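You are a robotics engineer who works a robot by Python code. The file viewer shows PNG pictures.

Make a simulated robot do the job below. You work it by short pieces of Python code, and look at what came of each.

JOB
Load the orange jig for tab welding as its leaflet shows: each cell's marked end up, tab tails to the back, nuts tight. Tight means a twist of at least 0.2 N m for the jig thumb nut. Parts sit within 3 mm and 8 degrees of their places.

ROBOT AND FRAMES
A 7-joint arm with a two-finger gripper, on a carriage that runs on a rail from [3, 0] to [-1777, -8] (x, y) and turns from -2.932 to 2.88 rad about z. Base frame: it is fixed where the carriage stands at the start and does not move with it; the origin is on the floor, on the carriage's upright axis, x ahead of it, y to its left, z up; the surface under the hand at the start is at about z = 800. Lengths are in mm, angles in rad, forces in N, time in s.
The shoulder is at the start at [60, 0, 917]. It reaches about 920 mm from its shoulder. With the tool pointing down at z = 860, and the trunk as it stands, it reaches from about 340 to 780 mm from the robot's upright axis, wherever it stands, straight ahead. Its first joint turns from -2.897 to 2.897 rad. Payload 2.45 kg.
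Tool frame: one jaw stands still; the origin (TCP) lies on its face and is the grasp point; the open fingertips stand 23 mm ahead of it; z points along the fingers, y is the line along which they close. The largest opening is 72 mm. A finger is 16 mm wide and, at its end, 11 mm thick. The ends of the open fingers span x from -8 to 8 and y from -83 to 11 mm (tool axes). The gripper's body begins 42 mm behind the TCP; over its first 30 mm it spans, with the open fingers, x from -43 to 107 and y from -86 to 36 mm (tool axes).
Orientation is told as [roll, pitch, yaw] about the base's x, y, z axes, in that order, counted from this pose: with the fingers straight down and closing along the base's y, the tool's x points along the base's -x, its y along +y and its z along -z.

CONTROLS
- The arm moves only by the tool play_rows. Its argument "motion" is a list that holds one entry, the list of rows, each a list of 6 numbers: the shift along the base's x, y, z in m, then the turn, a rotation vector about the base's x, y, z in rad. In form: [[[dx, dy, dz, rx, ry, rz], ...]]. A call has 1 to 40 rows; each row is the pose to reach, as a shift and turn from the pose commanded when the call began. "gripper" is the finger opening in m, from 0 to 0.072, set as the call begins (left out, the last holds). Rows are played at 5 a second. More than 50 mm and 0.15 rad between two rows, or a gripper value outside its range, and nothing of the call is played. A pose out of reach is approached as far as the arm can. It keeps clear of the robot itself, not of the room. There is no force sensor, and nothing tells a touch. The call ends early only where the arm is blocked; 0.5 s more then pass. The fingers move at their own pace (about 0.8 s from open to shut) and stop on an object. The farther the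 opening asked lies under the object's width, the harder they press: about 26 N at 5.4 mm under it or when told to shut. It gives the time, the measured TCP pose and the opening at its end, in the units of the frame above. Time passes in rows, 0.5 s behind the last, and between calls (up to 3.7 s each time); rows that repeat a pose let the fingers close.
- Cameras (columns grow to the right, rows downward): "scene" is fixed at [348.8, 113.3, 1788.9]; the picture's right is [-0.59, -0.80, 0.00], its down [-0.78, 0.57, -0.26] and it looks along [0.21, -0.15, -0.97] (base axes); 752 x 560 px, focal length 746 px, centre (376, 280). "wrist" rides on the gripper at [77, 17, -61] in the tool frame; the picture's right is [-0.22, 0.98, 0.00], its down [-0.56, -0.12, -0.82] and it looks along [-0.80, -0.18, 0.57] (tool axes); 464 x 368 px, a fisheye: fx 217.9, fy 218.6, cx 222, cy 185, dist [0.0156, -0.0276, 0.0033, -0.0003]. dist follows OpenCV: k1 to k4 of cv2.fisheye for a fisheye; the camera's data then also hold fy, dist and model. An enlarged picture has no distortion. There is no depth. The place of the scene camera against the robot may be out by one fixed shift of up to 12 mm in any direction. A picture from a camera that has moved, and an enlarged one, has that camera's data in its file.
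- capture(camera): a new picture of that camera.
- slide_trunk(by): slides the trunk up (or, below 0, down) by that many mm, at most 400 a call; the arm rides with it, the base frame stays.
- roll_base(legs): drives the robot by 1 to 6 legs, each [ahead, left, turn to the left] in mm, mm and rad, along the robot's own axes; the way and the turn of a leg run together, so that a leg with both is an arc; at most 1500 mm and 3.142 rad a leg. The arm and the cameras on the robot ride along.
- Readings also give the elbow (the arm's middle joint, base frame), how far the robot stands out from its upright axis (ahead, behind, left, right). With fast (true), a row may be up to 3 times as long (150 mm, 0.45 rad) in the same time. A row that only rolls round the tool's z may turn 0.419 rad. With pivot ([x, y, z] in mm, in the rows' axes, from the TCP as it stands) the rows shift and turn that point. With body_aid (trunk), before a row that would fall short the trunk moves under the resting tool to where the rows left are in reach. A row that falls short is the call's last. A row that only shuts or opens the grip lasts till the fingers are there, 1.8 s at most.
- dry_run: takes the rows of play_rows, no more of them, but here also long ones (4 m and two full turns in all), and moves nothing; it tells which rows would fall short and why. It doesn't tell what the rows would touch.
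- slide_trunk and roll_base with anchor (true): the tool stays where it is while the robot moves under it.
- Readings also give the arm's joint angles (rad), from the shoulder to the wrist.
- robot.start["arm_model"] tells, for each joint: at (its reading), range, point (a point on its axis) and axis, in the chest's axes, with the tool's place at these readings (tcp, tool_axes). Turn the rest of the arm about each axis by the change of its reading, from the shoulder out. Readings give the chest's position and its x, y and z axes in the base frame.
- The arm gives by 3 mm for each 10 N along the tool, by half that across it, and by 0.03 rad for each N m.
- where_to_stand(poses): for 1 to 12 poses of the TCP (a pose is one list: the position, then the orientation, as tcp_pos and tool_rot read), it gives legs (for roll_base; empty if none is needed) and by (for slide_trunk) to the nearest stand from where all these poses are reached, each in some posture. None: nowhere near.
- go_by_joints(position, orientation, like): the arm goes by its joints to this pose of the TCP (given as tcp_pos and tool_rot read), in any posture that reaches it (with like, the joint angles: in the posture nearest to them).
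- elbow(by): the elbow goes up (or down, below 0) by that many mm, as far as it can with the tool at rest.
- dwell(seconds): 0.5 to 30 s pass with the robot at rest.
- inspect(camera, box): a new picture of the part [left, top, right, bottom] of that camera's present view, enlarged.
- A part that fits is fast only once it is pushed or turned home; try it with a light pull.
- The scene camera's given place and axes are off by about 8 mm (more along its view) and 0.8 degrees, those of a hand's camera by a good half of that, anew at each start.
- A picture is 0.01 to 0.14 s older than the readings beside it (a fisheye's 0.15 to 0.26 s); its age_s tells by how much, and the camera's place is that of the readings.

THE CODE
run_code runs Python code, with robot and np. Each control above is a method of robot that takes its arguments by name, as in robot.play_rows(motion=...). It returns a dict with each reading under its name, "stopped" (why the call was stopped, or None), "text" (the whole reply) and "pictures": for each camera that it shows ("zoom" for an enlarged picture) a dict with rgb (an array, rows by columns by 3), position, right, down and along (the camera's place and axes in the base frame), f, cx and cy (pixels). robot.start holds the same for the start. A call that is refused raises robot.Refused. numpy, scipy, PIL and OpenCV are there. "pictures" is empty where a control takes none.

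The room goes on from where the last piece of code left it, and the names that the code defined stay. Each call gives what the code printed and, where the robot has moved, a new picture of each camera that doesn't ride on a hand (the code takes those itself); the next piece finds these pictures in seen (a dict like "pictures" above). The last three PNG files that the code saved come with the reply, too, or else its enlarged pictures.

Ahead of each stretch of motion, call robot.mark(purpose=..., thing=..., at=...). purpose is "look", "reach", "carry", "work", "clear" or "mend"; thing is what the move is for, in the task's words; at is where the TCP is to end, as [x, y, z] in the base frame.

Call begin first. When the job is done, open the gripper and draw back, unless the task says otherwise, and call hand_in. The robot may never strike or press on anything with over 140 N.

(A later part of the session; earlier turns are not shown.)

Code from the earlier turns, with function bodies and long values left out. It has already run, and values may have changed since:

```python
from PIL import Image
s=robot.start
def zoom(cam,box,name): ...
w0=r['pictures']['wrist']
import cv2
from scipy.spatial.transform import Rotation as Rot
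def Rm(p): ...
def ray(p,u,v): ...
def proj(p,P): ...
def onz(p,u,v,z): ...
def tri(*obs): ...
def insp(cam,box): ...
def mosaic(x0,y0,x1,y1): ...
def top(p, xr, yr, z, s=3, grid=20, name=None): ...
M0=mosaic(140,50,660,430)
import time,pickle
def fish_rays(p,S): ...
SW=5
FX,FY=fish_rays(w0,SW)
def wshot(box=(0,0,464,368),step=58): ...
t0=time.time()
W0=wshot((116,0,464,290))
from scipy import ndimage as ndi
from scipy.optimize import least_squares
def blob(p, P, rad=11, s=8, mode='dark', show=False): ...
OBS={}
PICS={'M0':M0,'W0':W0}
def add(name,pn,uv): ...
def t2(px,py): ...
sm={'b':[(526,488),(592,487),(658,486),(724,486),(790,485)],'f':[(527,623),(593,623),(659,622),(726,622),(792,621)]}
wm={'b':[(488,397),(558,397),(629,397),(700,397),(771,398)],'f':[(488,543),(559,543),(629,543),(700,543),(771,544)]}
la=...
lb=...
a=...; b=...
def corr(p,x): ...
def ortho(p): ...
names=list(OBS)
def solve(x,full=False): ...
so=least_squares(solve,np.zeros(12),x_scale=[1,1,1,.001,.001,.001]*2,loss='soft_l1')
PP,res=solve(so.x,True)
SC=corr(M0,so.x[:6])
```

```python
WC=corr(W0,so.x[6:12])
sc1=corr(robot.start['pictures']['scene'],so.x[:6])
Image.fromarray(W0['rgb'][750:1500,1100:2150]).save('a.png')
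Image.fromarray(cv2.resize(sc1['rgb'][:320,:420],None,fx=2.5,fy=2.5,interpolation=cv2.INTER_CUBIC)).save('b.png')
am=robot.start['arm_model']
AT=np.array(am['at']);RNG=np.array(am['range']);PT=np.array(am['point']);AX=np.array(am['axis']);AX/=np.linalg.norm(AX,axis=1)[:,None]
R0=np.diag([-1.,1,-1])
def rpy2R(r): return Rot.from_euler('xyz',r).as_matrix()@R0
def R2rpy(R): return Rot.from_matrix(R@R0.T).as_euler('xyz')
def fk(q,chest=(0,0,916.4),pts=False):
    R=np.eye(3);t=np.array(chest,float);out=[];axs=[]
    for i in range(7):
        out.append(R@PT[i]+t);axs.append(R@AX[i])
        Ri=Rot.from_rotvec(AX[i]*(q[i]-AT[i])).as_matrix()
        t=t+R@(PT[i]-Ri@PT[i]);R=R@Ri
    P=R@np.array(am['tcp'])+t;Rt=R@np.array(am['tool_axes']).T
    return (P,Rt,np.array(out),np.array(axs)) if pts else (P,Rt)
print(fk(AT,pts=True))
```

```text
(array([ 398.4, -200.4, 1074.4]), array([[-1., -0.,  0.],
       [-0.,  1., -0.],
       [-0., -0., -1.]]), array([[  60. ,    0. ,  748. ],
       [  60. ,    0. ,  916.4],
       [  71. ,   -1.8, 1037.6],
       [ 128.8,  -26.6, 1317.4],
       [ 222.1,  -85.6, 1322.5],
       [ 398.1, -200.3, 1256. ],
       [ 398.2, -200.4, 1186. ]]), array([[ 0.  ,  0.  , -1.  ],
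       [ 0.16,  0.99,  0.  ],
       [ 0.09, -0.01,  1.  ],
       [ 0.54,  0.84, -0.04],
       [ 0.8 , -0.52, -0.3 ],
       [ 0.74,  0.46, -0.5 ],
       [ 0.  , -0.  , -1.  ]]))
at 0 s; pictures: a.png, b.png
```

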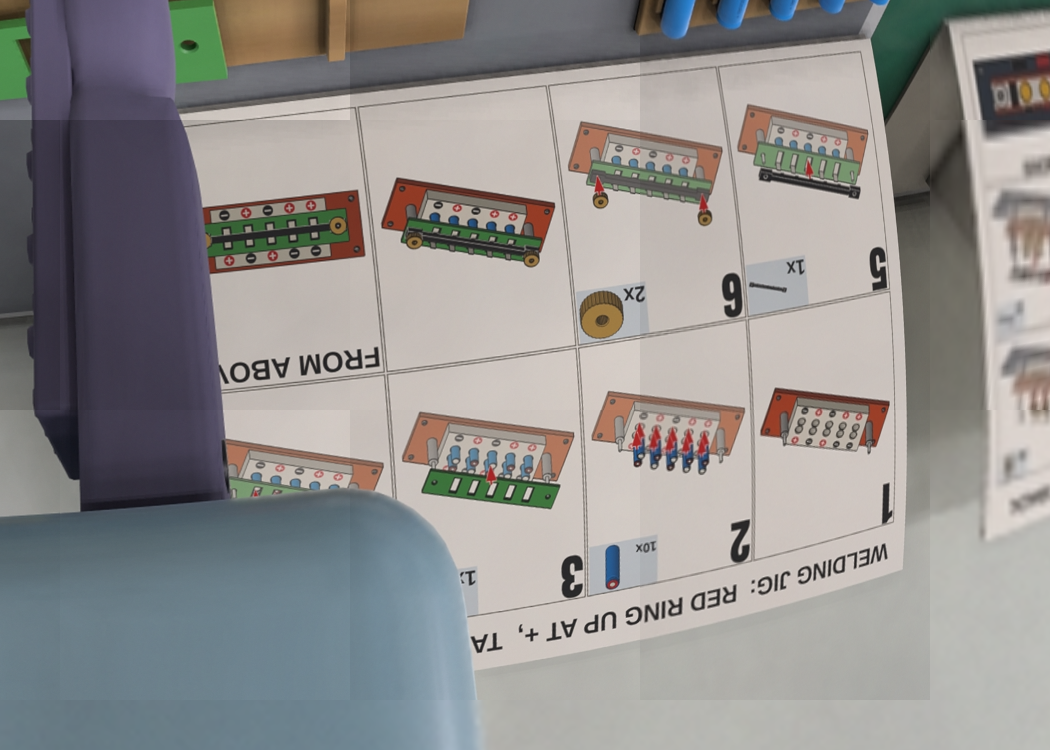

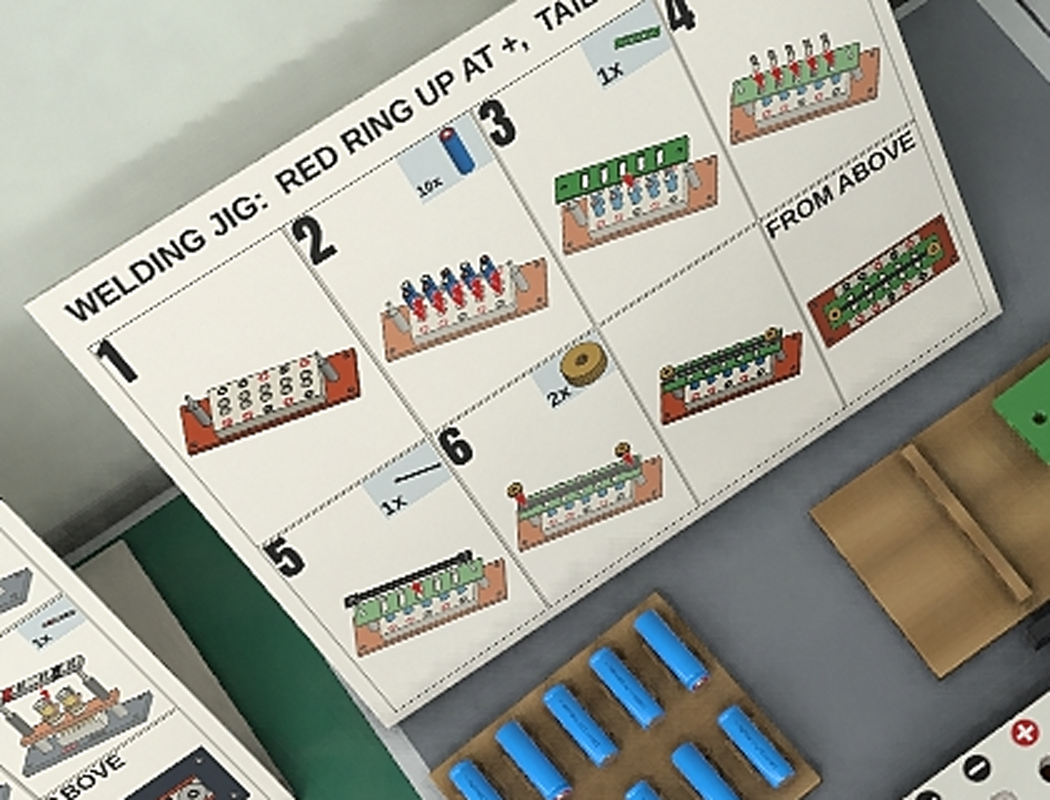

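```python
print(tri((WC,2002,1320),(sc1,24/2.5,302/2.5)),tri((WC,1971,789),(sc1,394/2.5,726/2.5)))
def ik(P,R,q0,chest=(0,0,916.4),iters=60):
    q=np.array(q0,float)
    for _ in range(iters):
        p,r,o,a=fk(q,chest,True)
        e=np.r_[(P-p)/300,Rot.from_matrix(R@r.T).as_rotvec()]
        if np.linalg.norm(e)<1e-4: break
        J=np.vstack([np.cross(a,p-o).T/300,a.T])
        dq=J.T@np.linalg.solve(J@J.T+1e-3*np.eye(6),e)
        dq*=min(1,0.3/np.abs(dq).max());q=np.clip(q+dq,RNG[:,0],RNG[:,1])
    return q,np.linalg.norm(e)
def Rz(a): return Rot.from_euler('z',a,degrees=True).as_matrix()
def Ry(a): return Rot.from_euler('y',a,degrees=True).as_matrix()
def Rx(a): return Rot.from_euler('x',a,degrees=True).as_matrix()
def TR(yaw,fwd,world=0):
    # fwd>0: fingers point toward +x (before the world yaw)
    return Rz(world)@Ry(-fwd)@Rz(yaw)@R0
def path_ik(way,q0,chest=(0,0,916.4),n=12):
    q=np.array(q0);P0,Ra=fk(q,chest)
    for P,R in way:
        rv=Rot.from_matrix(R@Ra.T).as_rotvec();mx=0
        for t in np.linspace(0,1,n+1)[1:]:
            q,e=ik(P0+(np.array(P)-P0)*t,Rot.from_rotvec(rv*t).as_matrix()@Ra,q,chest);mx=max(mx,e)
        P0,Ra=np.array(P,float),R
        o=fk(q,chest,True)[2]
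        print(np.array(P),'q',q,'err %.3f'%mx,'elb',o[3].round(),'w',o[5].round())
    return q
print('opt1 yaw0');path_ik([([650,110,830],TR(0,-50)),([495,-60,865],TR(0,40))],AT)
for sg in(1,-1):
  print('yaw180',sg);path_ik([([500,0,950],TR(90*sg,0)),([600,110,900],TR(179*sg,0)),([635,110,830],TR(180,-20)),([480,-60,860],TR(180,70)),([660,110,830],TR(180,50)),([520,-60,860],TR(180,-40))],AT)
```

```text
(array([ 904.66,  201.94, 1064.28]), [0.5859409515481038, 0.5859409515481893]) (array([751.35, 200.57, 807.78]), [0.9182087405401326, 0.9182087405402873])
opt1 yaw0
[650 110 830] q [-0.25  2.05 -2.57  0.29 -1.96  2.86 -3.  ] err 2.456 elb [428.  74. 758.] w [733. 122. 652.]
[495 -60 865] q [ 1.03  2.06 -2.57  2.57 -2.86  2.86 -0.49] err 3.159 elb [ 236. -330.  754.] w [  66. -270. 1026.]
yaw180 1
[500   0 950] q [-0.03  0.3  -0.04  1.91 -0.28  1.1  -1.88] err 0.000 elb [ 216.    3. 1293.] w [ 500.    0. 1132.]
[600 110 900] q [ 0.09  0.64  0.45  1.56 -0.64  1.19 -3.  ] err 0.000 elb [ 330.   -7. 1222.] w [ 600.  110. 1082.]
[635 110 830] q [ 0.31  1.22  1.21  1.17 -1.54  2.02 -3.  ] err 0.074 elb [ 439.  -85. 1041.] w [ 697.  110. 1001.]
[480 -60 860] q [ 0.74  0.6   0.68  2.57 -2.86  1.57 -0.75] err 0.890 elb [ 264. -154. 1234.] w [346. -50. 936.]
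[660 110 830] q [ 0.49  1.01  1.09  1.96 -2.53  1.1  -1.56] err 0.977 elb [ 388. -135. 1117.] w [521. 110. 947.]
[520 -60 860] q [ 0.73  1.14  1.23  1.52 -1.57  2.36 -3.  ] err 0.372 elb [ 364. -223. 1073.] w [637. -60. 999.]
yaw180 -1
[500   0 950] q [-0.31  0.32 -0.38  1.91 -0.16  1.11  1.13] err 0.000 elb [ 217.   35. 1291.] w [ 500.    0. 1132.]
[600 110 900] q [-0.64  0.7  -0.7   1.56  0.14  1.25  2.59] err 0.000 elb [ 302.  149. 1209.] w [ 600.  110. 1082.]
[635 110 830] q [-0.45  0.99 -0.58  1.17 -0.06  1.77  2.46] err 0.000 elb [ 391.  136. 1111.] w [ 697.  110. 1001.]
[480 -60 860] q [ 0.94  0.71  0.85  2.57  0.4  -1.43  3.  ] err 0.198 elb [ 251. -212. 1208.] w [342. -71. 928.]
[660 110 830] q [ 0.27  0.8   0.7   1.96  1.07 -0.79  2.37] err 0.119 elb [ 366.  -58. 1179.] w [521. 110. 947.]
[520 -60 860] q [ 0.56  0.91  0.85  1.45  2.86 -2.19  1.16] err 0.696 elb [ 361. -153. 1145.] w [ 648.  -51. 1027.]
at 0 s; pictures: none, as the robot has not moved
```

```python
CP=np.array(s['tcp_pos']);CR=rpy2R(s['tool_rot'])
def rows_for(way):
    return [list(map(float,np.r_[(np.array(P)-CP)/1000,Rot.from_matrix(R@CR.T).as_rotvec()])) for P,R in way]
def dry(way):
    try:
        r=robot.dry_run(motion=[rows_for(way)]);print(r['text'])
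    except robot.Refused as e: print('refused',e)
print('A: B pick yaw180 +50, place -40')
dry([([480,0,1000],TR(-90,10)),([600,110,900],TR(-175,45)),([663,110,830],TR(180,50)),([620,110,910],TR(180,45)),([560,20,940],TR(180,0)),([520,-60,900],TR(180,-40)),([520,-60,860],TR(180,-40))])
print('A2')
dry([([480,0,1000],TR(90,10)),([600,110,900],TR(175,45)),([663,110,830],TR(180,50)),([620,110,910],TR(180,45)),([560,20,940],TR(180,0)),([520,-60,900],TR(180,-40)),([520,-60,860],TR(180,-40))])
print('F')
dry([([480,0,1000],TR(-90,0)),([630,110,900],TR(-175,-15)),([640,110,830],TR(180,-15)),([620,110,910],TR(180,-15)),([560,20,950],TR(180,30)),([480,-60,900],TR(180,75)),([480,-60,856],TR(180,75))])
print('F2')
dry([([480,0,1000],TR(90,0)),([630,110,900],TR(175,-15)),([640,110,830],TR(180,-15)),([620,110,910],TR(180,-15)),([560,20,950],TR(180,30)),([480,-60,900],TR(180,75)),([480,-60,856],TR(180,75))])
print('B opt2')
dry([([660,110,900],TR(0,20)),([670,110,830],TR(0,20)),([640,110,910],TR(0,20)),([560,20,960],TR(-90,45)),([498,-60,900],TR(180,70)),([498,-60,856],TR(180,70))])
dry([([660,110,900],TR(0,20)),([670,110,830],TR(0,20)),([640,110,910],TR(0,20)),([560,20,960],TR(90,45)),([498,-60,900],TR(180,70)),([498,-60,856],TR(180,70))])
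```

```text
A: B pick yaw180 +50, place -40
every row is in reach
A2
every row is in reach
F
would fall short: row 6, 7 (row 6: joint 4 at its end (1 is at the shoulder); short by 34.0 mm and 0.314 rad; the last pose is in reach with the trunk moved by 150.0 mm; with body_aid the robot looks for a place from which the rows are in reach)
F2
would fall short: row 6, 7 (row 6: joint 4, 5 at its end (1 is at the shoulder); short by 33.0 mm and 0.314 rad; the last pose is in reach with the trunk moved by 150.0 mm; with body_aid the robot looks for a place from which the rows are in reach)
B opt2
would fall short: row 5, 6 (row 5: joint 4 at its end (1 is at the shoulder); short by 16.0 mm and 0.611 rad; the last pose is in reach with the trunk moved by -100.0 mm; with body_aid the robot looks for a place from which the rows are in reach)
would fall short: row 5, 6 (row 5: joint 4 at its end (1 is at the shoulder); short by 20.0 mm and 0.279 rad; the last pose is in reach with the trunk moved by -100.0 mm; with body_aid the robot looks for a place from which the rows are in reach)
at 0 s; pictures: scene
```

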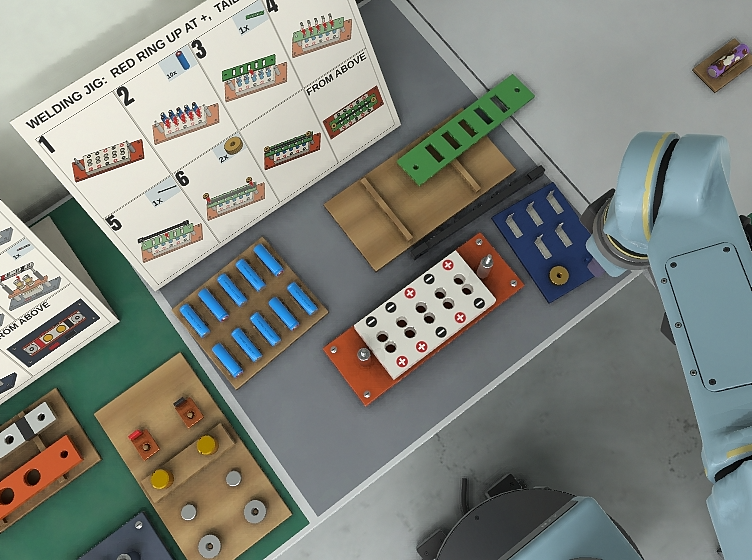

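```python
def dryq(way,off=(0,0,0)):
    off=np.array(off,float)
    try: return robot.dry_run(motion=[rows_for([(np.array(P)+off,R) for P,R in way])])['text'][:150]
    except robot.Refused as e: return 'refused '+str(e)
for off in [(0,0,-190),(0,0,-150),(60,0,0),(60,0,-100),(50,0,100),(0,0,200)]:
  for sg in(-1,1):
    way=[([480,0,1000],TR(90*sg,0)),([630,50,900],TR(175*sg,-18)),([638,42,830],TR(180,-18)),([620,50,920],TR(180,-10)),([550,-30,950],TR(180,30)),([482,-138,900],TR(180,72)),([482,-138,856],TR(180,72)),([470,-138,920],TR(180,72)),([550,20,950],TR(180,30)),([630,170,900],TR(180,-18)),([630,170,830],TR(180,-18)),([620,150,920],TR(180,-10)),([550,80,950],TR(180,30)),([482,-10,900],TR(180,72)),([482,-10,856],TR(180,72))]
    print(off,sg,dryq(way,off))
```

```text
(0, 0, -190) -1 every row is in reach
(0, 0, -190) 1 every row is in reach
(0, 0, -150) -1 would fall short: row 9, 14, 15 (row 9: joint 4 at its end (1 is at the shoulder); short by 180.0 mm and 1.082 rad; another posture of the arm reaches
(0, 0, -150) 1 would fall short: row 6, 7, 8, 9, 12, 14, 15 (row 6: joint 5 at its end (1 is at the shoulder); short by 76.0 mm and 0.628 rad; another posture of the
(60, 0, 0) -1 every row is in reach
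(60, 0, 0) 1 would fall short: row 2, 3, 6, 7, 8, 14, 15 (row 2: joint 7 at its end (1 is at the shoulder); short by 33.0 mm and 0.262 rad; another posture of the 
(60, 0, -100) -1 every row is in reach
(60, 0, -100) 1 would fall short: row 2, 3, 6, 7, 8, 9, 14, 15 (row 2: joint 7 at its end (1 is at the shoulder); short by 20.0 mm and 0.175 rad; another posture of t
(50, 0, 100) -1 would fall short: row 10, 15 (row 10: joint 6 at its end (1 is at the shoulder); short by 53.0 mm and 1.78 rad; another posture of the arm reaches the
(50, 0, 100) 1 would fall short: row 2, 3, 10, 11, 15 (row 2: joint 7 at its end (1 is at the shoulder); short by 55.0 mm and 0.454 rad; another posture of the arm r
(0, 0, 200) -1 would fall short: row 10, 11, 12, 13 (row 10: joint 6 at its end (1 is at the shoulder); short by 63.0 mm and 2.164 rad; another posture of the arm re
(0, 0, 200) 1 would fall short: row 2, 3, 10, 11, 12, 13 (row 2: joint 7 at its end (1 is at the shoulder); short by 69.0 mm and 0.559 rad; another posture of the a
at 0 s; pictures: scene
```

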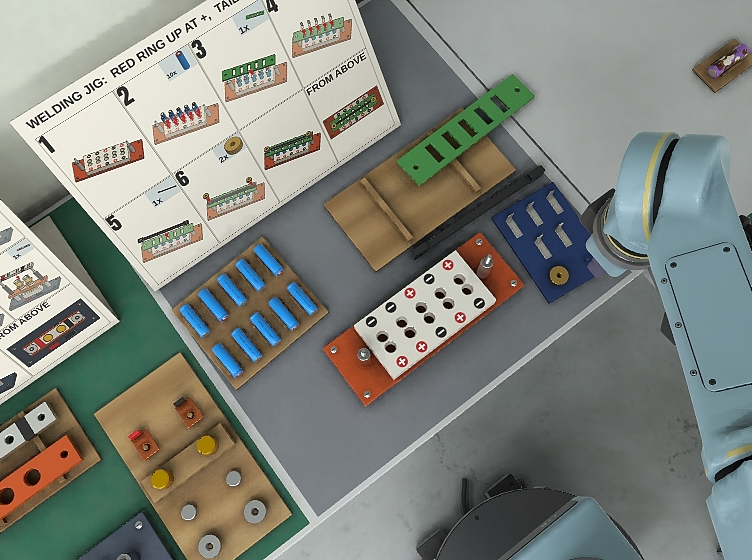

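```python
def sols(P,R,chest,n=60,seed=0):
    rng=np.random.default_rng(seed);out=[]
    for i in range(n):
        q0=np.array([rng.uniform(-1,1),rng.uniform(0,1.2),rng.uniform(-1.2,1.2),rng.uniform(1,2.4),rng.uniform(-2.8,2.8),rng.uniform(-2.5,2.5),rng.uniform(-3,3)])
        q,e=ik(np.array(P,float),R,q0,chest,40)
        if e<1e-3:
            el=fk(q,chest,True)[2][3]
            if el[2]>1000: out.append((el[1],q,el))
    out.sort(key=lambda t:(t[1][5]>0,t[0]))
    for o in out[::2]: print('   ',o[1],o[2].round())
for ch in[(-60,0,1016)]:
    for nm,P,R in[('pickF',[635,100,830],TR(180,-18)),('placeF',[482,-70,856],TR(180,72)),('pickB',[663,110,830],TR(180,50)),('placeB',[520,-70,860],TR(180,-40))]:
        print(ch,nm);sols(P,R,ch,40)
for off in [(60,0,0),(60,0,-100),(50,0,-150),(0,0,-190)]:
    way=[([480,0,1000],TR(-90,0)),([600,50,900],TR(-175,45)),([663,46,830],TR(180,50)),([620,46,920],TR(180,40)),([560,-40,950],TR(180,0)),([520,-138,900],TR(180,-40)),([520,-138,860],TR(180,-40)),([520,-138,920],TR(180,-40)),([560,20,950],TR(180,0)),([630,170,900],TR(180,50)),([655,173,830],TR(180,50)),([620,150,920],TR(180,40)),([550,80,950],TR(180,0)),([520,-10,900],TR(180,-40)),([520,-10,856],TR(180,-40))]
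    print(off,dryq(way,off))
```

```text
(-60, 0, 1016) pickF
    [ 0.22  1.51  1.37  0.84  2.66 -2.13  1.34] [ 404.  -52. 1031.]
    [ 0.17  1.39  1.03  0.84  2.86 -1.92  1.15] [ 403.  -37. 1068.]
    [ 0.17  1.39  1.03  0.84  2.86 -1.92  1.15] [ 403.  -37. 1068.]
    [ 0.17  1.39  1.03  0.84  2.86 -1.92  1.15] [ 403.  -37. 1068.]
    [-0.03  1.23  0.3   0.84 -2.86 -1.69  0.77] [ 395.   25. 1116.]
    [-0.07  1.22  0.21  0.84 -2.78 -1.68  0.73] [ 393.   35. 1118.]
    [-0.26  1.23 -0.32  0.84 -2.29 -1.71  0.52] [ 385.   89. 1116.]
    [-0.27  1.24 -0.35  0.84 -2.26 -1.71  0.5 ] [ 385.   92. 1114.]
    [-0.4   1.32 -0.77  0.84 -1.81 -1.85  0.41] [ 379.  131. 1091.]
    [-0.11  1.22  0.08  0.84 -0.53  1.67  2.8 ] [ 391.   48. 1120.]
    [-0.29  1.24 -0.4   0.84 -0.12  1.72  2.58] [ 384.   98. 1113.]
    [-0.41  1.33 -0.82  0.84  0.2   1.86  2.36] [ 378.  135. 1087.]
    [-0.44  1.36 -0.92  0.84  0.27  1.91  2.3 ] [ 377.  143. 1079.]
(-60, 0, 1016) placeF
    [ 1.1   1.42  1.07  2.43  0.35 -1.49  2.38] [ 214. -345. 1060.]
    [ 1.01  1.27  0.94  2.43  0.32 -1.52  2.6 ] [ 237. -317. 1113.]
    [ 0.84  1.11  0.72  2.43  0.3  -1.57  2.89] [ 269. -264. 1172.]
    [ 0.8   1.07  0.67  2.43  0.29 -1.58  2.96] [ 277. -249. 1183.]
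    [ 0.77  1.06  0.63  2.43  0.29 -1.59  3.  ] [ 281. -240. 1189.]
    [ 0.55  0.95  0.38  2.43  0.3  -1.65 -3.  ] [ 307. -172. 1222.]
    [ 0.51  0.94  0.33  2.43  0.3  -1.66 -2.96] [ 311. -161. 1225.]
    [ 0.21  0.9  -0.01  2.43  0.32 -1.74 -2.64] [ 335.  -72. 1237.]
    [-0.12  0.96 -0.39  2.43  0.38 -1.83 -2.28] [ 352.   28. 1221.]
    [-0.29  1.03 -0.59  2.43  0.42 -1.89 -2.06] [ 356.   84. 1196.]
    [ 0.43  0.92  0.24  2.43  2.42  1.68 -0.75] [ 318. -137. 1231.]
    [-0.29  1.03 -0.59  2.43  2.35  1.88 -0.13] [ 356.   83. 1197.]
(-60, 0, 1016) pickB
    [ 0.51  1.51  1.31  1.71  1.05 -1.31  1.91] [ 372. -166. 1031.]
    [ 0.43  1.31  1.06  1.71  1.04 -1.1   2.07] [ 375. -134. 1103.]
    [ 0.37  1.23  0.94  1.71  1.02 -1.    2.15] [ 374. -114. 1131.]
    [ 0.34  1.18  0.86  1.71  1.   -0.95  2.2 ] [ 373. -100. 1146.]
    [ 0.21  1.07  0.63  1.71  0.93 -0.79  2.37] [ 368.  -54. 1182.]
    [-0.08  0.97  0.19  1.71  0.69 -0.56  2.78] [ 354.   34. 1215.]
    [-0.19  0.96  0.02  1.71  0.54 -0.49  3.  ] [ 347.   68. 1218.]
    [-0.31  0.96 -0.16  1.71  0.35 -0.45 -3.  ] [ 340.  104. 1216.]
    [-0.35  0.97 -0.21  1.71  0.28 -0.44 -2.91] [ 337.  114. 1214.]
    [-0.54  1.03 -0.5   1.71 -0.1  -0.44 -2.35] [ 323.  171. 1197.]
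    [-0.62  1.07 -0.63  1.71 -0.25 -0.48 -2.08] [ 316.  197. 1182.]
    [-0.7   1.14 -0.78  1.71 -0.39 -0.54 -1.81] [ 307.  225. 1161.]
    [ 0.14  1.04  0.52  1.71 -2.63  0.72 -1.05] [ 365.  -32. 1194.]
    [-0.03  0.98  0.26  1.71 -2.7   0.59 -0.73] [ 357.   21. 1212.]
    [-0.52  1.02 -0.46  1.71  2.86  0.44  0.51] [ 325.  164. 1200.]
    [-0.56  1.04 -0.53  1.71  2.77  0.45  0.63] [ 321.  178. 1193.]
(-60, 0, 1016) placeB
    [ 0.32  1.09  0.42  1.24 -2.86 -1.95  0.78] [ 362. -104. 1172.]
    [ 0.06  1.06 -0.1   1.24 -2.54 -1.87  0.46] [ 371.  -25. 1183.]
    [-0.04  1.07 -0.29  1.24 -2.41 -1.88  0.36] [ 374.    3. 1178.]
    [-0.08  1.09 -0.38  1.24 -2.34 -1.9   0.31] [ 375.   17. 1174.]
    [-0.31  1.24 -0.91  1.24 -1.87 -2.07  0.11] [ 382.   91. 1124.]
    [ 0.59  1.34  1.11  1.24 -1.71  2.34  2.79] [ 350. -195. 1092.]
    [ 0.08  1.05 -0.06  1.24 -0.63  1.87  2.43] [ 370.  -31. 1184.]
    [-0.12  1.1  -0.45  1.24 -0.37  1.91  2.19] [ 377.   28. 1170.]
    [-0.27  1.2  -0.8   1.24 -0.18  2.02  1.94] [ 381.   77. 1138.]
    [-0.32  1.26 -0.94  1.24 -0.12  2.09  1.82] [ 383.   95. 1120.]
(60, 0, 0) every row is in reach
(60, 0, -100) every row is in reach
(50, 0, -150) every row is in reach
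(0, 0, -190) every row is in reach
at 0 s; pictures: scene
```

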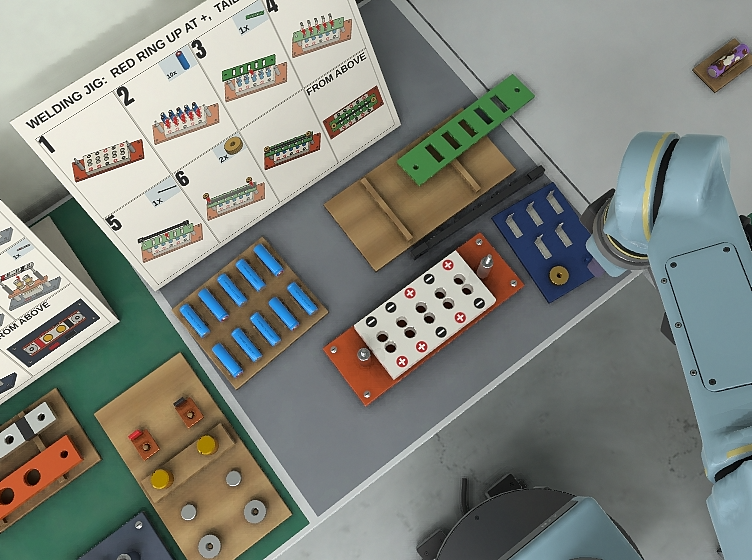

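```python
from scipy.interpolate import PchipInterpolator
from scipy.spatial.transform import Slerp
LOG=[];LAST={}
def report(r):
    global LAST
    LAST=r;P=np.array(r['tcp_pos']);R=rpy2R(r['tool_rot'])
    LOG.append((CP.copy(),CR.copy(),P,R,r['joint angles']))
    print('t',r['t'],'stop',r['stopped'],'tcp',P,'dP',P-CP,'dR(mrad)',1000*Rot.from_matrix(R@CR.T).as_rotvec(),'grip',r['grip_width'],'\n  q',np.array(r['joint angles']),'elb',r['elbow'],'chest',r['chest position'])
def plan(way,v=35,w=0.13,blend=True):
    # way: list of (P,R[,v]); returns rows' poses along rounded straight legs
    Ps=[CP]+[np.array(a[0],float) for a in way];Rs=[CR]+[a[1] for a in way]
    T=[0]
    for i,a in enumerate(way):
        vv=a[2] if len(a)>2 else v
        T.append(T[-1]+max(np.linalg.norm(Ps[i+1]-Ps[i])/vv,np.linalg.norm(Rot.from_matrix(Rs[i+1]@Rs[i].T).as_rotvec())/w,0.3))
    n=int(np.ceil(T[-1]-1e-6));ts=np.linspace(0,T[-1],n+1)[1:]
    sl=Slerp(T,Rot.from_matrix(np.array(Rs)));Ps=np.array(Ps)
    return [(np.array([np.interp(t,T,Ps[:,k]) for k in range(3)]),sl(min(t,T[-1])).as_matrix()) for t in ts]
def play(poses,grip=None,check=False,**kw):
    global CP,CR
    rows=rows_for(poses)
    if check:
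        t=robot.dry_run(motion=[rows])['text']
        if 'every row is in reach' not in t: raise RuntimeError(t)
    if grip is not None: kw['gripper']=grip/1000
    r=robot.play_rows(motion=[rows],**kw)
    CP,CR=np.array(poses[-1][0],float),poses[-1][1]
    report(r)
    if r['stopped']: print(r['text']);raise RuntimeError('stopped')
    return r
def move(way,grip=None,check=True,v=35,w=0.13,**kw): return play(plan(way,v,w),grip,check,**kw)
def mark(p,t,at): robot.mark(purpose=p,thing=t,at=[float(a) for a in at])
mark('reach','cell',[632,172,828])
r=robot.roll_base(legs=[[-65,0,0]],anchor=True);report(r);print(r['text'])
r=robot.slide_trunk(by=100,anchor=True);report(r)
CP=np.array(r['tcp_pos']);CR=rpy2R(r['tool_rot'])
dry([([520,-10,975],TR(-90,0)),([622,168,890],TR(180,-18,4.2)),([630,168,830],TR(180,-18,4.2)),([620,150,920],TR(180,-10)),([550,-30,950],TR(180,30)),([482,-138,900],TR(180,72)),([482,-138,856],TR(180,72))])
```

```text
t 2.0 stop None tcp [ 399.5 -199.1 1075.4] dP [1.9 1.1 0.5] dR(mrad) [0. 0. 2.] grip 72.1 
  q [ 0.15  0.24 -0.38  1.61 -0.37  1.56 -1.01] elb [121.0, -34.7, 1303.3] chest [-65.3, 0.1, 917.0]
t: 2.0
tcp_pos: [399.5, -199.1, 1075.4]
tool_rot: [-0.001, -0.002, 0.002]
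grip_width: 72.1
joint angles: [0.155, 0.237, -0.379, 1.611, -0.368, 1.559, -1.009]
elbow: [121.0, -34.7, 1303.3]
trunk travel left (down, up): [-400.0, 190.0]
robot x, y, heading: [-64.1, -2.4, 0.006]
stands out: [528.0, 1923.0, 218.0, 286.0]
chest position: [-65.3, 0.1, 917.0]
chest axes: [[1.0, 0.0016, -0.0001], [-0.0016, 1.0, 0.0], [0.0001, 0.0, 1.0]]
t 4.0 stop None tcp [ 399.3 -199.1 1074.9] dP [1.7 1.1 0. ] dR(mrad) [0. 0. 2.] grip 72.1 
  q [ 0.16  0.31 -0.38  1.83 -0.2   1.21 -0.92] elb [148.2, -37.8, 1391.5] chest [-64.4, 0.4, 1013.2]
would fall short: row 6, 7 (row 6: joint 5 at its end (1 is at the shoulder); short by 53.0 mm and 0.384 rad; another posture of the arm reaches the last pose; with body_aid the robot looks for a place from which the rows are in reach)
at 4 s; pictures: scene
```

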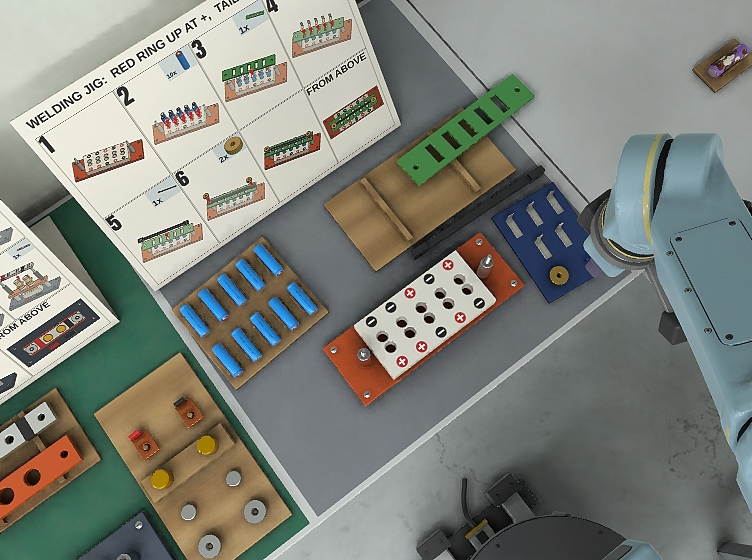

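```python
mark('reach','cell',[632,170,828])
move([([510,10,975],TR(-90,0))],v=40,w=0.14)
W1=wshot((58,0,464,290));W1['tool']=(np.array(LAST['tcp_pos']),rpy2R(LAST['tool_rot']));ortho(W1);PICS['W1']=W1
W0['tool']=(np.array(s['tcp_pos']),rpy2R(s['tool_rot']))
Image.fromarray(W1['rgb'][::2,::2]).save('a.png')
top(W1,(380,740),(-380,120),831,s=2.5,grid=20,name='b');
```

```text
t 6.9 stop None tcp [511.3   9.4 975.3] dP [ 1.3 -0.6  0.3] dR(mrad) [ 3.   -2.   -2.21] grip 72.1 
  q [-0.44  0.63 -0.63  1.73  0.16  1.08  0.92] elb [244.3, 93.0, 1321.5] chest [-64.6, 0.2, 1013.2]
at 7 s; pictures: scene, a.png, b.png
```

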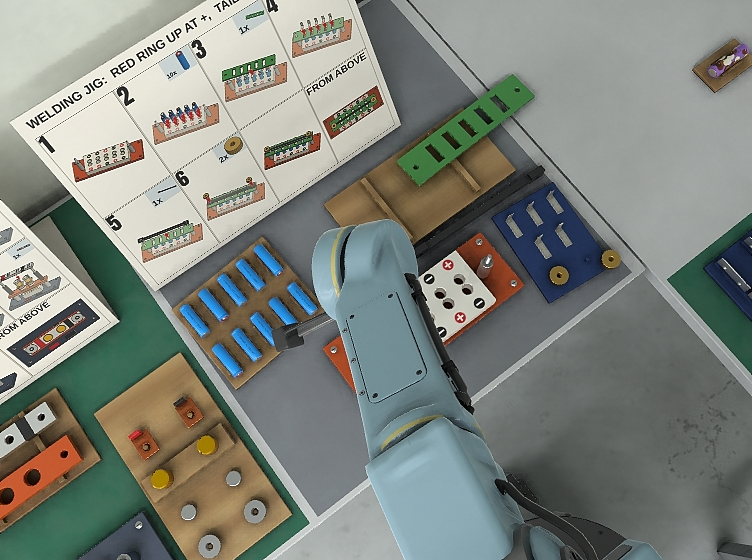

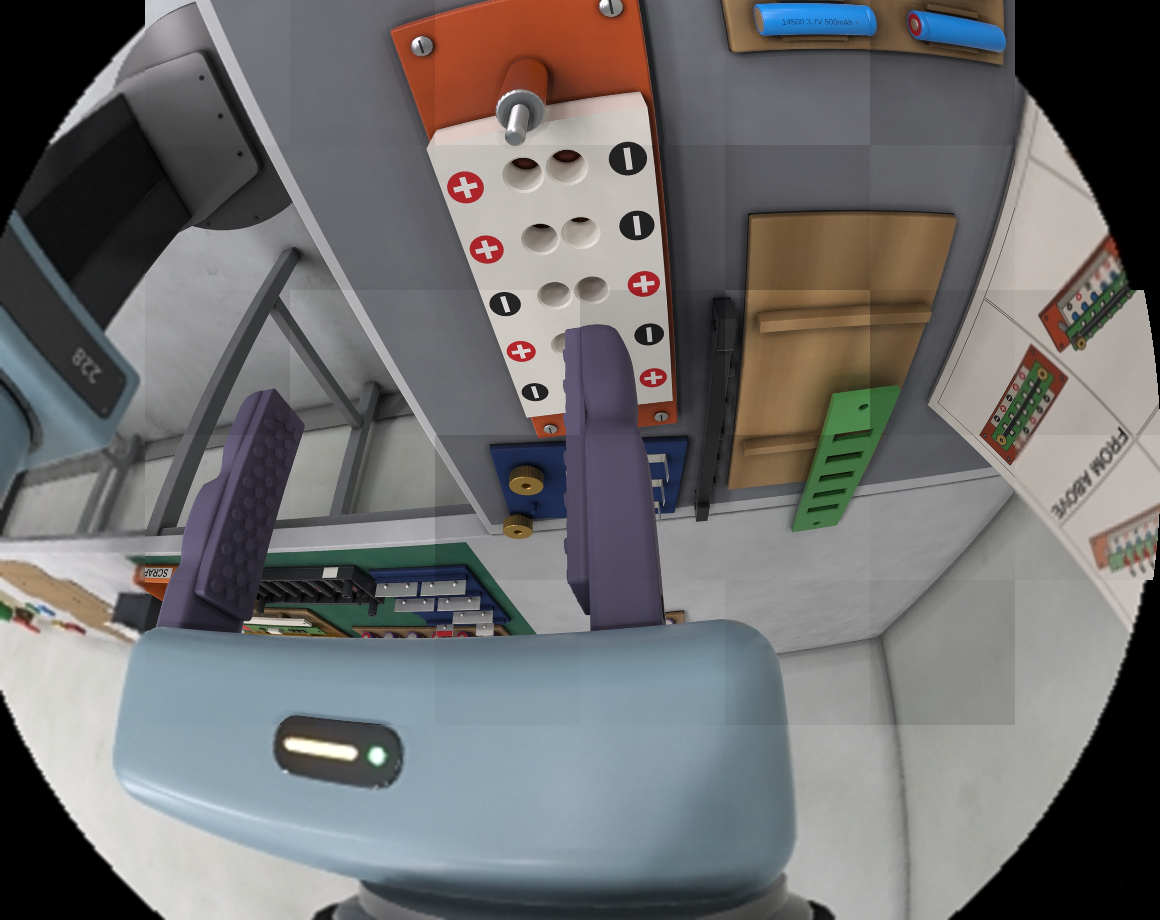

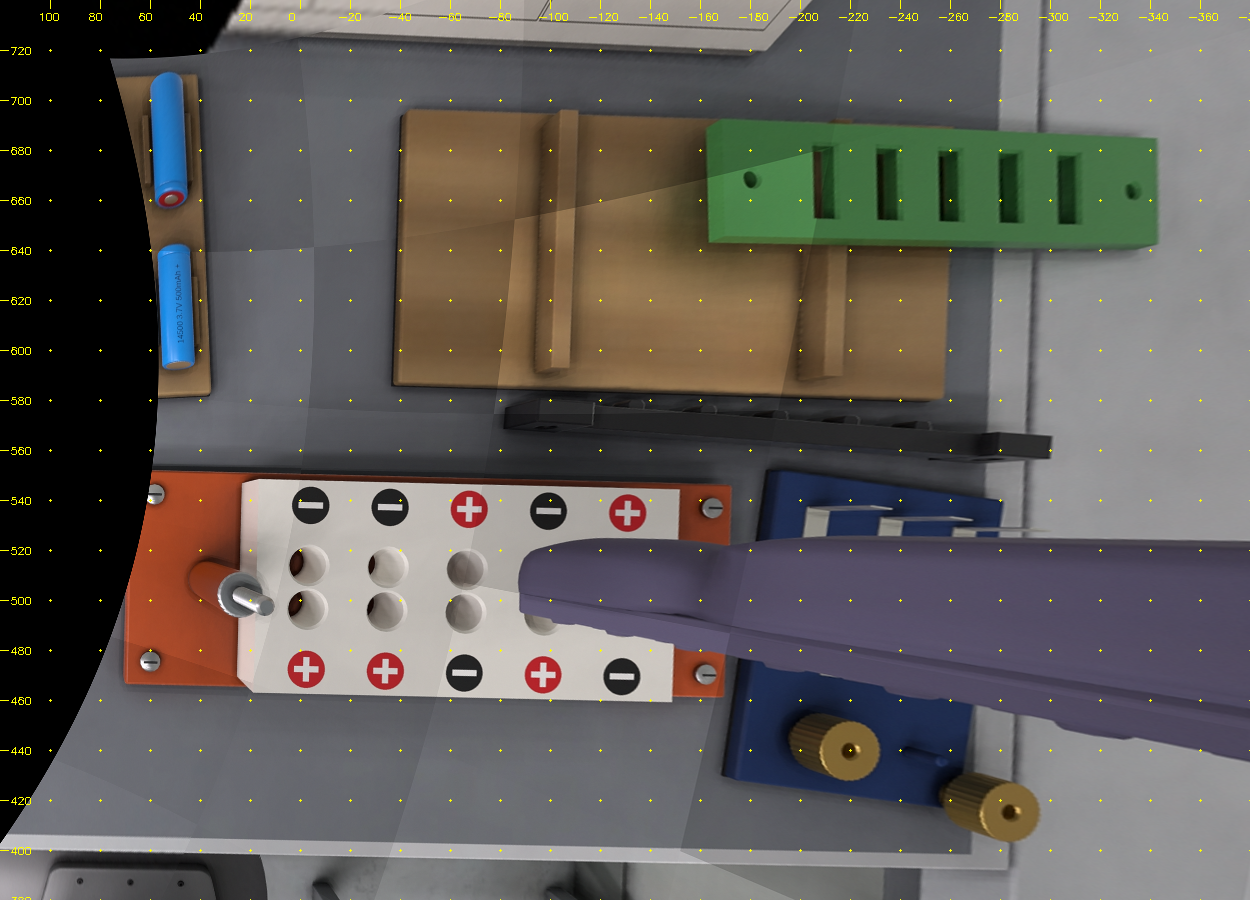

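```python
for W in(W0,W1):
    P,R=W['tool'];print(R.T@(W['position']-P),(Rm(W)@R).round(4).tolist())
def t3(px,py): return [740-py/2.5,120-px/2.5,831]
wm={'b':[(310,505),(390,507),(468,509),(548,511),(627,513)],'f':[(306,669),(385,671),(464,673),(543,675),(621,677)]}
for k in 'bf':
    for i,q in enumerate(wm[k]):
        uv,d,P=blob(W1,t3(*q),rad=10);add(f'm{k}{i}','W1',uv);print(k,i,P,round(d,2))
for n,q in {'sc1':(712,508),'sc2':(150,662),'sc3':(706,675),'studL':(265,606),'nut1':(850,751),'phL':(752,179),'phR':(1133,191),'B4n':(171,199),'F4n':(178,365),'railL':(561,368),'barRn':(1050,457),'barRf':(1052,436),'t0t':(838,507)}.items():
    add(n,'W1',proj(W1,t3(*q)))
add('nut2','W1',proj(W1,t3(1010,812)));add('nut2','W0',proj(W0,[740-961/3,-140-(1326-780)/3,800]))
HE0=(W0['tool'][1].T@(W0['position']-W0['tool'][0]),W0['tool'][1].T@Rm(W0).T)
def cam(W,he,dt=np.zeros(6)):
    P,R=W['tool'];P=P+dt[:3];R=Rot.from_rotvec(dt[3:]).as_matrix()@R
    q=dict(W);q['position']=P+R@(HE0[0]+he[:3]);Rc=R@Rot.from_rotvec(he[3:6]).as_matrix()@HE0[1]
    q['right'],q['down'],q['along']=Rc.T;return q
def jigpts(j):
    d={}
    for i in range(5):
        d[f'mb{i}']=[33,64-32*i,0];d[f'mf{i}']=[-33,64-32*i,0]
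    return {k:j[:3]+Rz(j[3])@np.array(v,float) for k,v in d.items()}
from scipy.sparse import lil_matrix
def BA(verbose=True):
    global HE,JIG,SC,PP,DT
    wn=[k for k in PICS if k[0]=='W'];fn=[n for n in OBS if n[0]!='m' and len(OBS[n])>1]
    cams0={k:(cam(PICS[k],HE) if k[0]=='W' else SC) for k in PICS}
    X0=[tri(*[(cams0[k],*uv) for k,uv in OBS[n].items()])[0] for n in fn]
    x0=np.r_[HE,so.x[:6],JIG,np.zeros(6*len(wn)),np.ravel(X0)]
    def f(x,full=False):
        he=x[:6];sc=x[6:12];j=x[12:16];dt=x[16:16+6*len(wn)].reshape(-1,6);X=x[16+6*len(wn):].reshape(-1,3)
        pts=jigpts(j);pts.update(dict(zip(fn,X)));res=[];rep={}
        for k in PICS:
            c=cam(PICS[k],he,dt[wn.index(k)]) if k[0]=='W' else corr(M0,sc)
            ns=[n for n in pts if k in OBS.get(n,{})]
            e=proj(c,np.array([pts[n] for n in ns]))-np.array([OBS[n][k] for n in ns])
            sg=np.array([0.5 if n[0]=='m' else 2 for n in ns])[:,None]
            res.append((e/sg).ravel());rep[k]=dict(zip(ns,e))
        res+=[he[:3]/3,he[3:]/.008,sc[:3]/10,sc[3:]/.014,(dt/np.array([.5,.5,.5,.002,.002,.002])).ravel()]
        return (pts,rep,dt) if full else np.concatenate(res)
    o=least_squares(f,x0,x_scale='jac',loss='soft_l1',f_scale=2)
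    HE=o.x[:6];JIG=o.x[12:16];SC=corr(M0,o.x[6:12]);so.x[:6]=o.x[6:12];PP,rep,dt=f(o.x,True);DT=dict(zip(wn,dt))
    cov=np.linalg.inv(o.jac.T@o.jac);sd=np.sqrt(np.diag(cov))
    print('HE',HE[:3],HE[3:]*1000,'sd',sd[:3],sd[3:6]*1000,'\nJIG',JIG,sd[12:16])
    for k in rep:
        print(k,'rms marks',np.sqrt(np.mean([e@e for n,e in rep[k].items() if n[0]=='m'] or [0])).round(2),'dt',(DT[k]*[1,1,1,1e3,1e3,1e3] if k in DT else ''),'big',{n:e.round(1).tolist() for n,e in rep[k].items() if np.linalg.norm(e)>4})
    if verbose:
        for n in fn: print(n,PP[n])
HE=np.zeros(6);JIG=np.array([504.2,-67.4,831,0.1])
BA()
```

```text
[ 75.98  15.74 -61.07] [[-0.2173, 0.9761, 0.0018], [-0.5597, -0.1231, -0.8195], [-0.7997, -0.1791, 0.573]]
[ 76.82  18.25 -60.13] [[-0.218, 0.9759, 0.0021], [-0.5607, -0.1235, -0.8188], [-0.7988, -0.1797, 0.5741]]
b 0 [538.03  -4.12 831.  ] 14.94
b 1 [537.24 -35.85 831.  ] 14.9
b 2 [536.47 -67.51 831.  ] 14.86
b 3 [535.73 -99.21 831.  ] 14.81
b 4 [ 534.95 -130.9   831.  ] 14.86
f 0 [472.47  -2.31 831.  ] 14.88
f 1 [471.74 -33.96 831.  ] 14.85
f 2 [470.99 -65.53 831.  ] 14.75
f 3 [470.26 -97.05 831.  ] 14.73
f 4 [ 469.53 -128.56  831.  ] 14.75
HE [ 2.99  0.72 -0.2 ] [ 4.1  -1.21 -6.  ] sd [0.69 1.67 2.88] [2.02 2.24 6.79] 
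JIG [502.78 -66.75 831.55  -0.14] [0.86 0.72 2.92 0.42]
M0 rms marks 0.22 dt  big {}
W0 rms marks 0.21 dt [-0.05 -0.01 -0.19  1.8   2.48 -7.42] big {'t0t': [-4.2, -6.4]}
W1 rms marks 0.28 dt [ 0.03  0.03  0.2  -2.76  2.13 15.24] big {'t0t': [5.2, 9.5]}
sc0 [540.14  57.17 811.  ]
sc1 [ 539.46 -190.7   810.96]
sc2 [466.    57.31 811.05]
sc3 [ 465.43 -190.52  810.93]
phL [ 675.54 -185.93  825.23]
phR [ 687.91 -384.53  806.16]
pcFL [ 698.66 -169.55  825.88]
studR [ 502.43 -166.86  884.18]
postR [ 502.35 -166.87  860.27]
nut1 [ 435.86 -243.27  819.37]
t0n [ 513.   -237.66  805.3 ]
t0t [ 542.41 -243.04  818.11]
t2n [ 503.9  -314.38  806.29]
t2t [ 532.16 -317.01  825.11]
blueFL [ 557.92 -229.3   803.16]
barRn [ 564.34 -329.33  817.44]
barRf [ 573.24 -329.65  817.43]
woodNR [ 592.08 -303.15  803.54]
B4n [668.72  53.02 813.04]
B1n [662.53 148.48 812.72]
F3n [594.89  79.99 812.61]
F4n [596.81  48.25 812.46]
F1n [590.16 143.98 812.74]
studL [503.21  33.65 884.39]
postL [503.    33.45 859.74]
trFR [729.7   41.19 805.26]
trNR [587.26  32.02 804.5 ]
railL [ 599.39 -118.29  814.27]
nut2 [ 410.88 -314.07  819.01]
at 7 s; pictures: none, as the robot has not moved
```

```python
r=robot.capture(camera='wrist');b=r['pictures']['wrist'];print(r['text']);print({k:v for k,v in b.items() if k!='rgb'});print(W1['position'],W1['right'],W1['age_s'])
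W1b=wshot((174,0,290,174));W1b['tool']=W1['tool']
for k in 'bf':
    for i,q in enumerate(wm[k]):
        uv,d,P=blob(W1b,t3(*q),rad=10);print(k,i,uv-OBS[f'm{k}{i}']['W1'])
```

```text
taken
{'position': array([ 529.6,   86. , 1035.7]), 'right': array([ 0.98, -0.22, -0.  ]), 'down': array([-0.13, -0.56,  0.82]), 'along': array([-0.18, -0.8 , -0.58]), 'f': 217.9, 'cx': 222.0, 'cy': 185.0, 'fy': 218.6, 'dist': array([ 0.02, -0.03,  0.  , -0.  ]), 'model': 'fisheye', 'age_s': 0.25}
[ 529.6   86.  1035.7] [ 0.98 -0.22 -0.  ] 0.25
b 0 [-0.   -0.04]
b 1 [-0.    0.01]
b 2 [-0.01 -0.09]
b 3 [-0.01 -0.  ]
b 4 [ 0. -0.]
f 0 [-0.   -0.01]
f 1 [0.01 0.01]
f 2 [ 0. -0.]
f 3 [ 0.01 -0.01]
f 4 [-0.  0.]
at 7 s; pictures: 141_zoom.png, 142_zoom.png, 143_zoom.png
```

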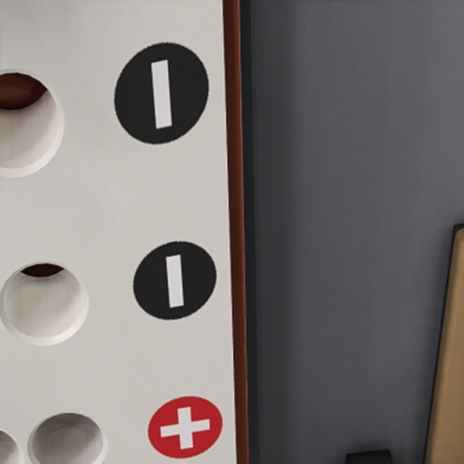

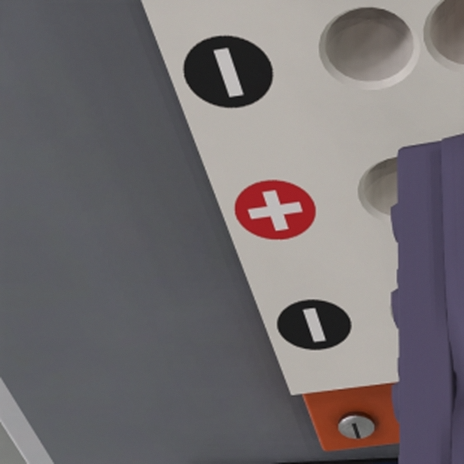

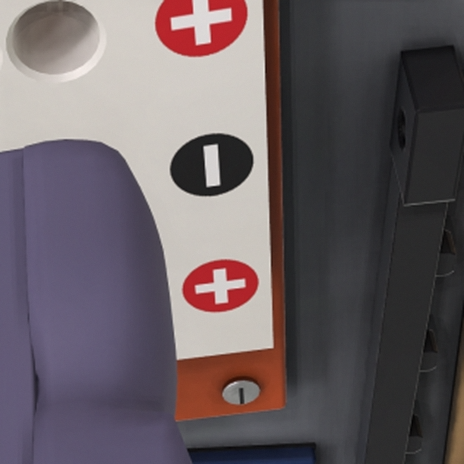

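```python
def plan(way,v=35,w=0.13,ease=(1.5,2.5),rnd=1.0):
    # rounded legs with eased start and end; way: (P,R[,v]) ; v in mm per row
    Ps=[CP]+[np.array(a[0],float) for a in way];Rs=[CR]+[a[1] for a in way]
    T=[0]
    for i,a in enumerate(way):
        vv=a[2] if len(a)>2 else v
        T.append(T[-1]+max(np.linalg.norm(Ps[i+1]-Ps[i])/vv,np.linalg.norm(Rot.from_matrix(Rs[i+1]@Rs[i].T).as_rotvec())/w,0.05))
    L=T[-1];a,b=ease;n=max(2,int(np.ceil(L+(a+b)/2)))
    tt=np.linspace(0,n,n*20+1);sp=np.minimum(1,np.minimum(tt/a,((n-tt)/b)**1.5));cs=np.r_[0,np.cumsum((sp[1:]+sp[:-1])/2)]
    while (L/cs[-1]*20*sp.max())>1.08:
        n+=1;tt=np.linspace(0,n,n*20+1);sp=np.minimum(1,np.minimum(tt/a,((n-tt)/b)**1.5));cs=np.r_[0,np.cumsum((sp[1:]+sp[:-1])/2)]
    ts=(cs/cs[-1]*L)[20::20]
    sl=Slerp(T,Rot.from_matrix(np.array(Rs)));Ps=np.array(Ps);out=[]
    for t in ts:
        h=min(rnd,t,L-t);u=np.clip(t+h*np.linspace(-1,1,7),0,L)
        out.append((np.array([np.interp(u,T,Ps[:,k]).mean() for k in range(3)]),sl(u).mean().as_matrix()))
    out[-1]=(Ps[-1],Rs[-1]);return out
def shot(name,box=(58,0,406,290)):
    W=wshot(box);ortho(W)
    Rr=rpy2R(LAST['tool_rot']);Pr=np.array(LAST['tcp_pos'])
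    Rc=Rm(W).T@HEN[1].T;Pc=W['position']-Rc@HEN[0]
    W['tool']=((Pr+Pc)/2,Rot.from_matrix([Rr,Rc]).mean().as_matrix());W['cmd']=(CP.copy(),CR.copy());W['q']=LAST['joint angles'];W['grip']=LAST['grip_width']
    print('cam-derived dP',Pc-CP,'dR',1000*Rot.from_matrix(Rc@CR.T).as_rotvec())
    SH[name]=W;return W
SH={}
HEN=(np.array([77,17,-61.]),Rot.from_matrix([W0['tool'][1].T@Rm(W0).T,W1['tool'][1].T@Rm(W1).T]).mean().as_matrix())
def graspF(far,yaw,gap=0,psi=-18,s_=4,d=4):
    R=TR(180,psi,yaw);ax=Rz(yaw)@[1,0,0]
    C=np.array(far)-ax*s_+R[:,1]*(7+gap)-[0,0,d]
    return C-R@[8,0,23],R
P,R=graspF([637.7,179.6,812],4.2,gap=3);print(P)
mark('reach','cell',P)
move([([585,115,925],TR(-150,-8)),(P-R[:,2]*40,R)],grip=23,v=32,w=0.13)
W2=shot('W2');PICS['W2']=W2
Image.fromarray(W2['rgb'][0:1450,290:2030]).save('a.png')
```

```text
[633.94 169.3  832.35]
t 10.1 stop None tcp [645.  170.3 870.5] dP [-1.27  0.1   0.11] dR(mrad) [-1.16  2.76  2.6 ] grip 22.7 
  q [-0.4   1.4  -0.87  0.47  0.08  2.19  2.34] elb [379.4, 132.5, 1063.0] chest [-64.6, 0.5, 1013.2]
cam-derived dP [-0.87 -0.02  1.48] dR [-3.86  2.44  3.18]
at 10 s; pictures: scene, a.png
```

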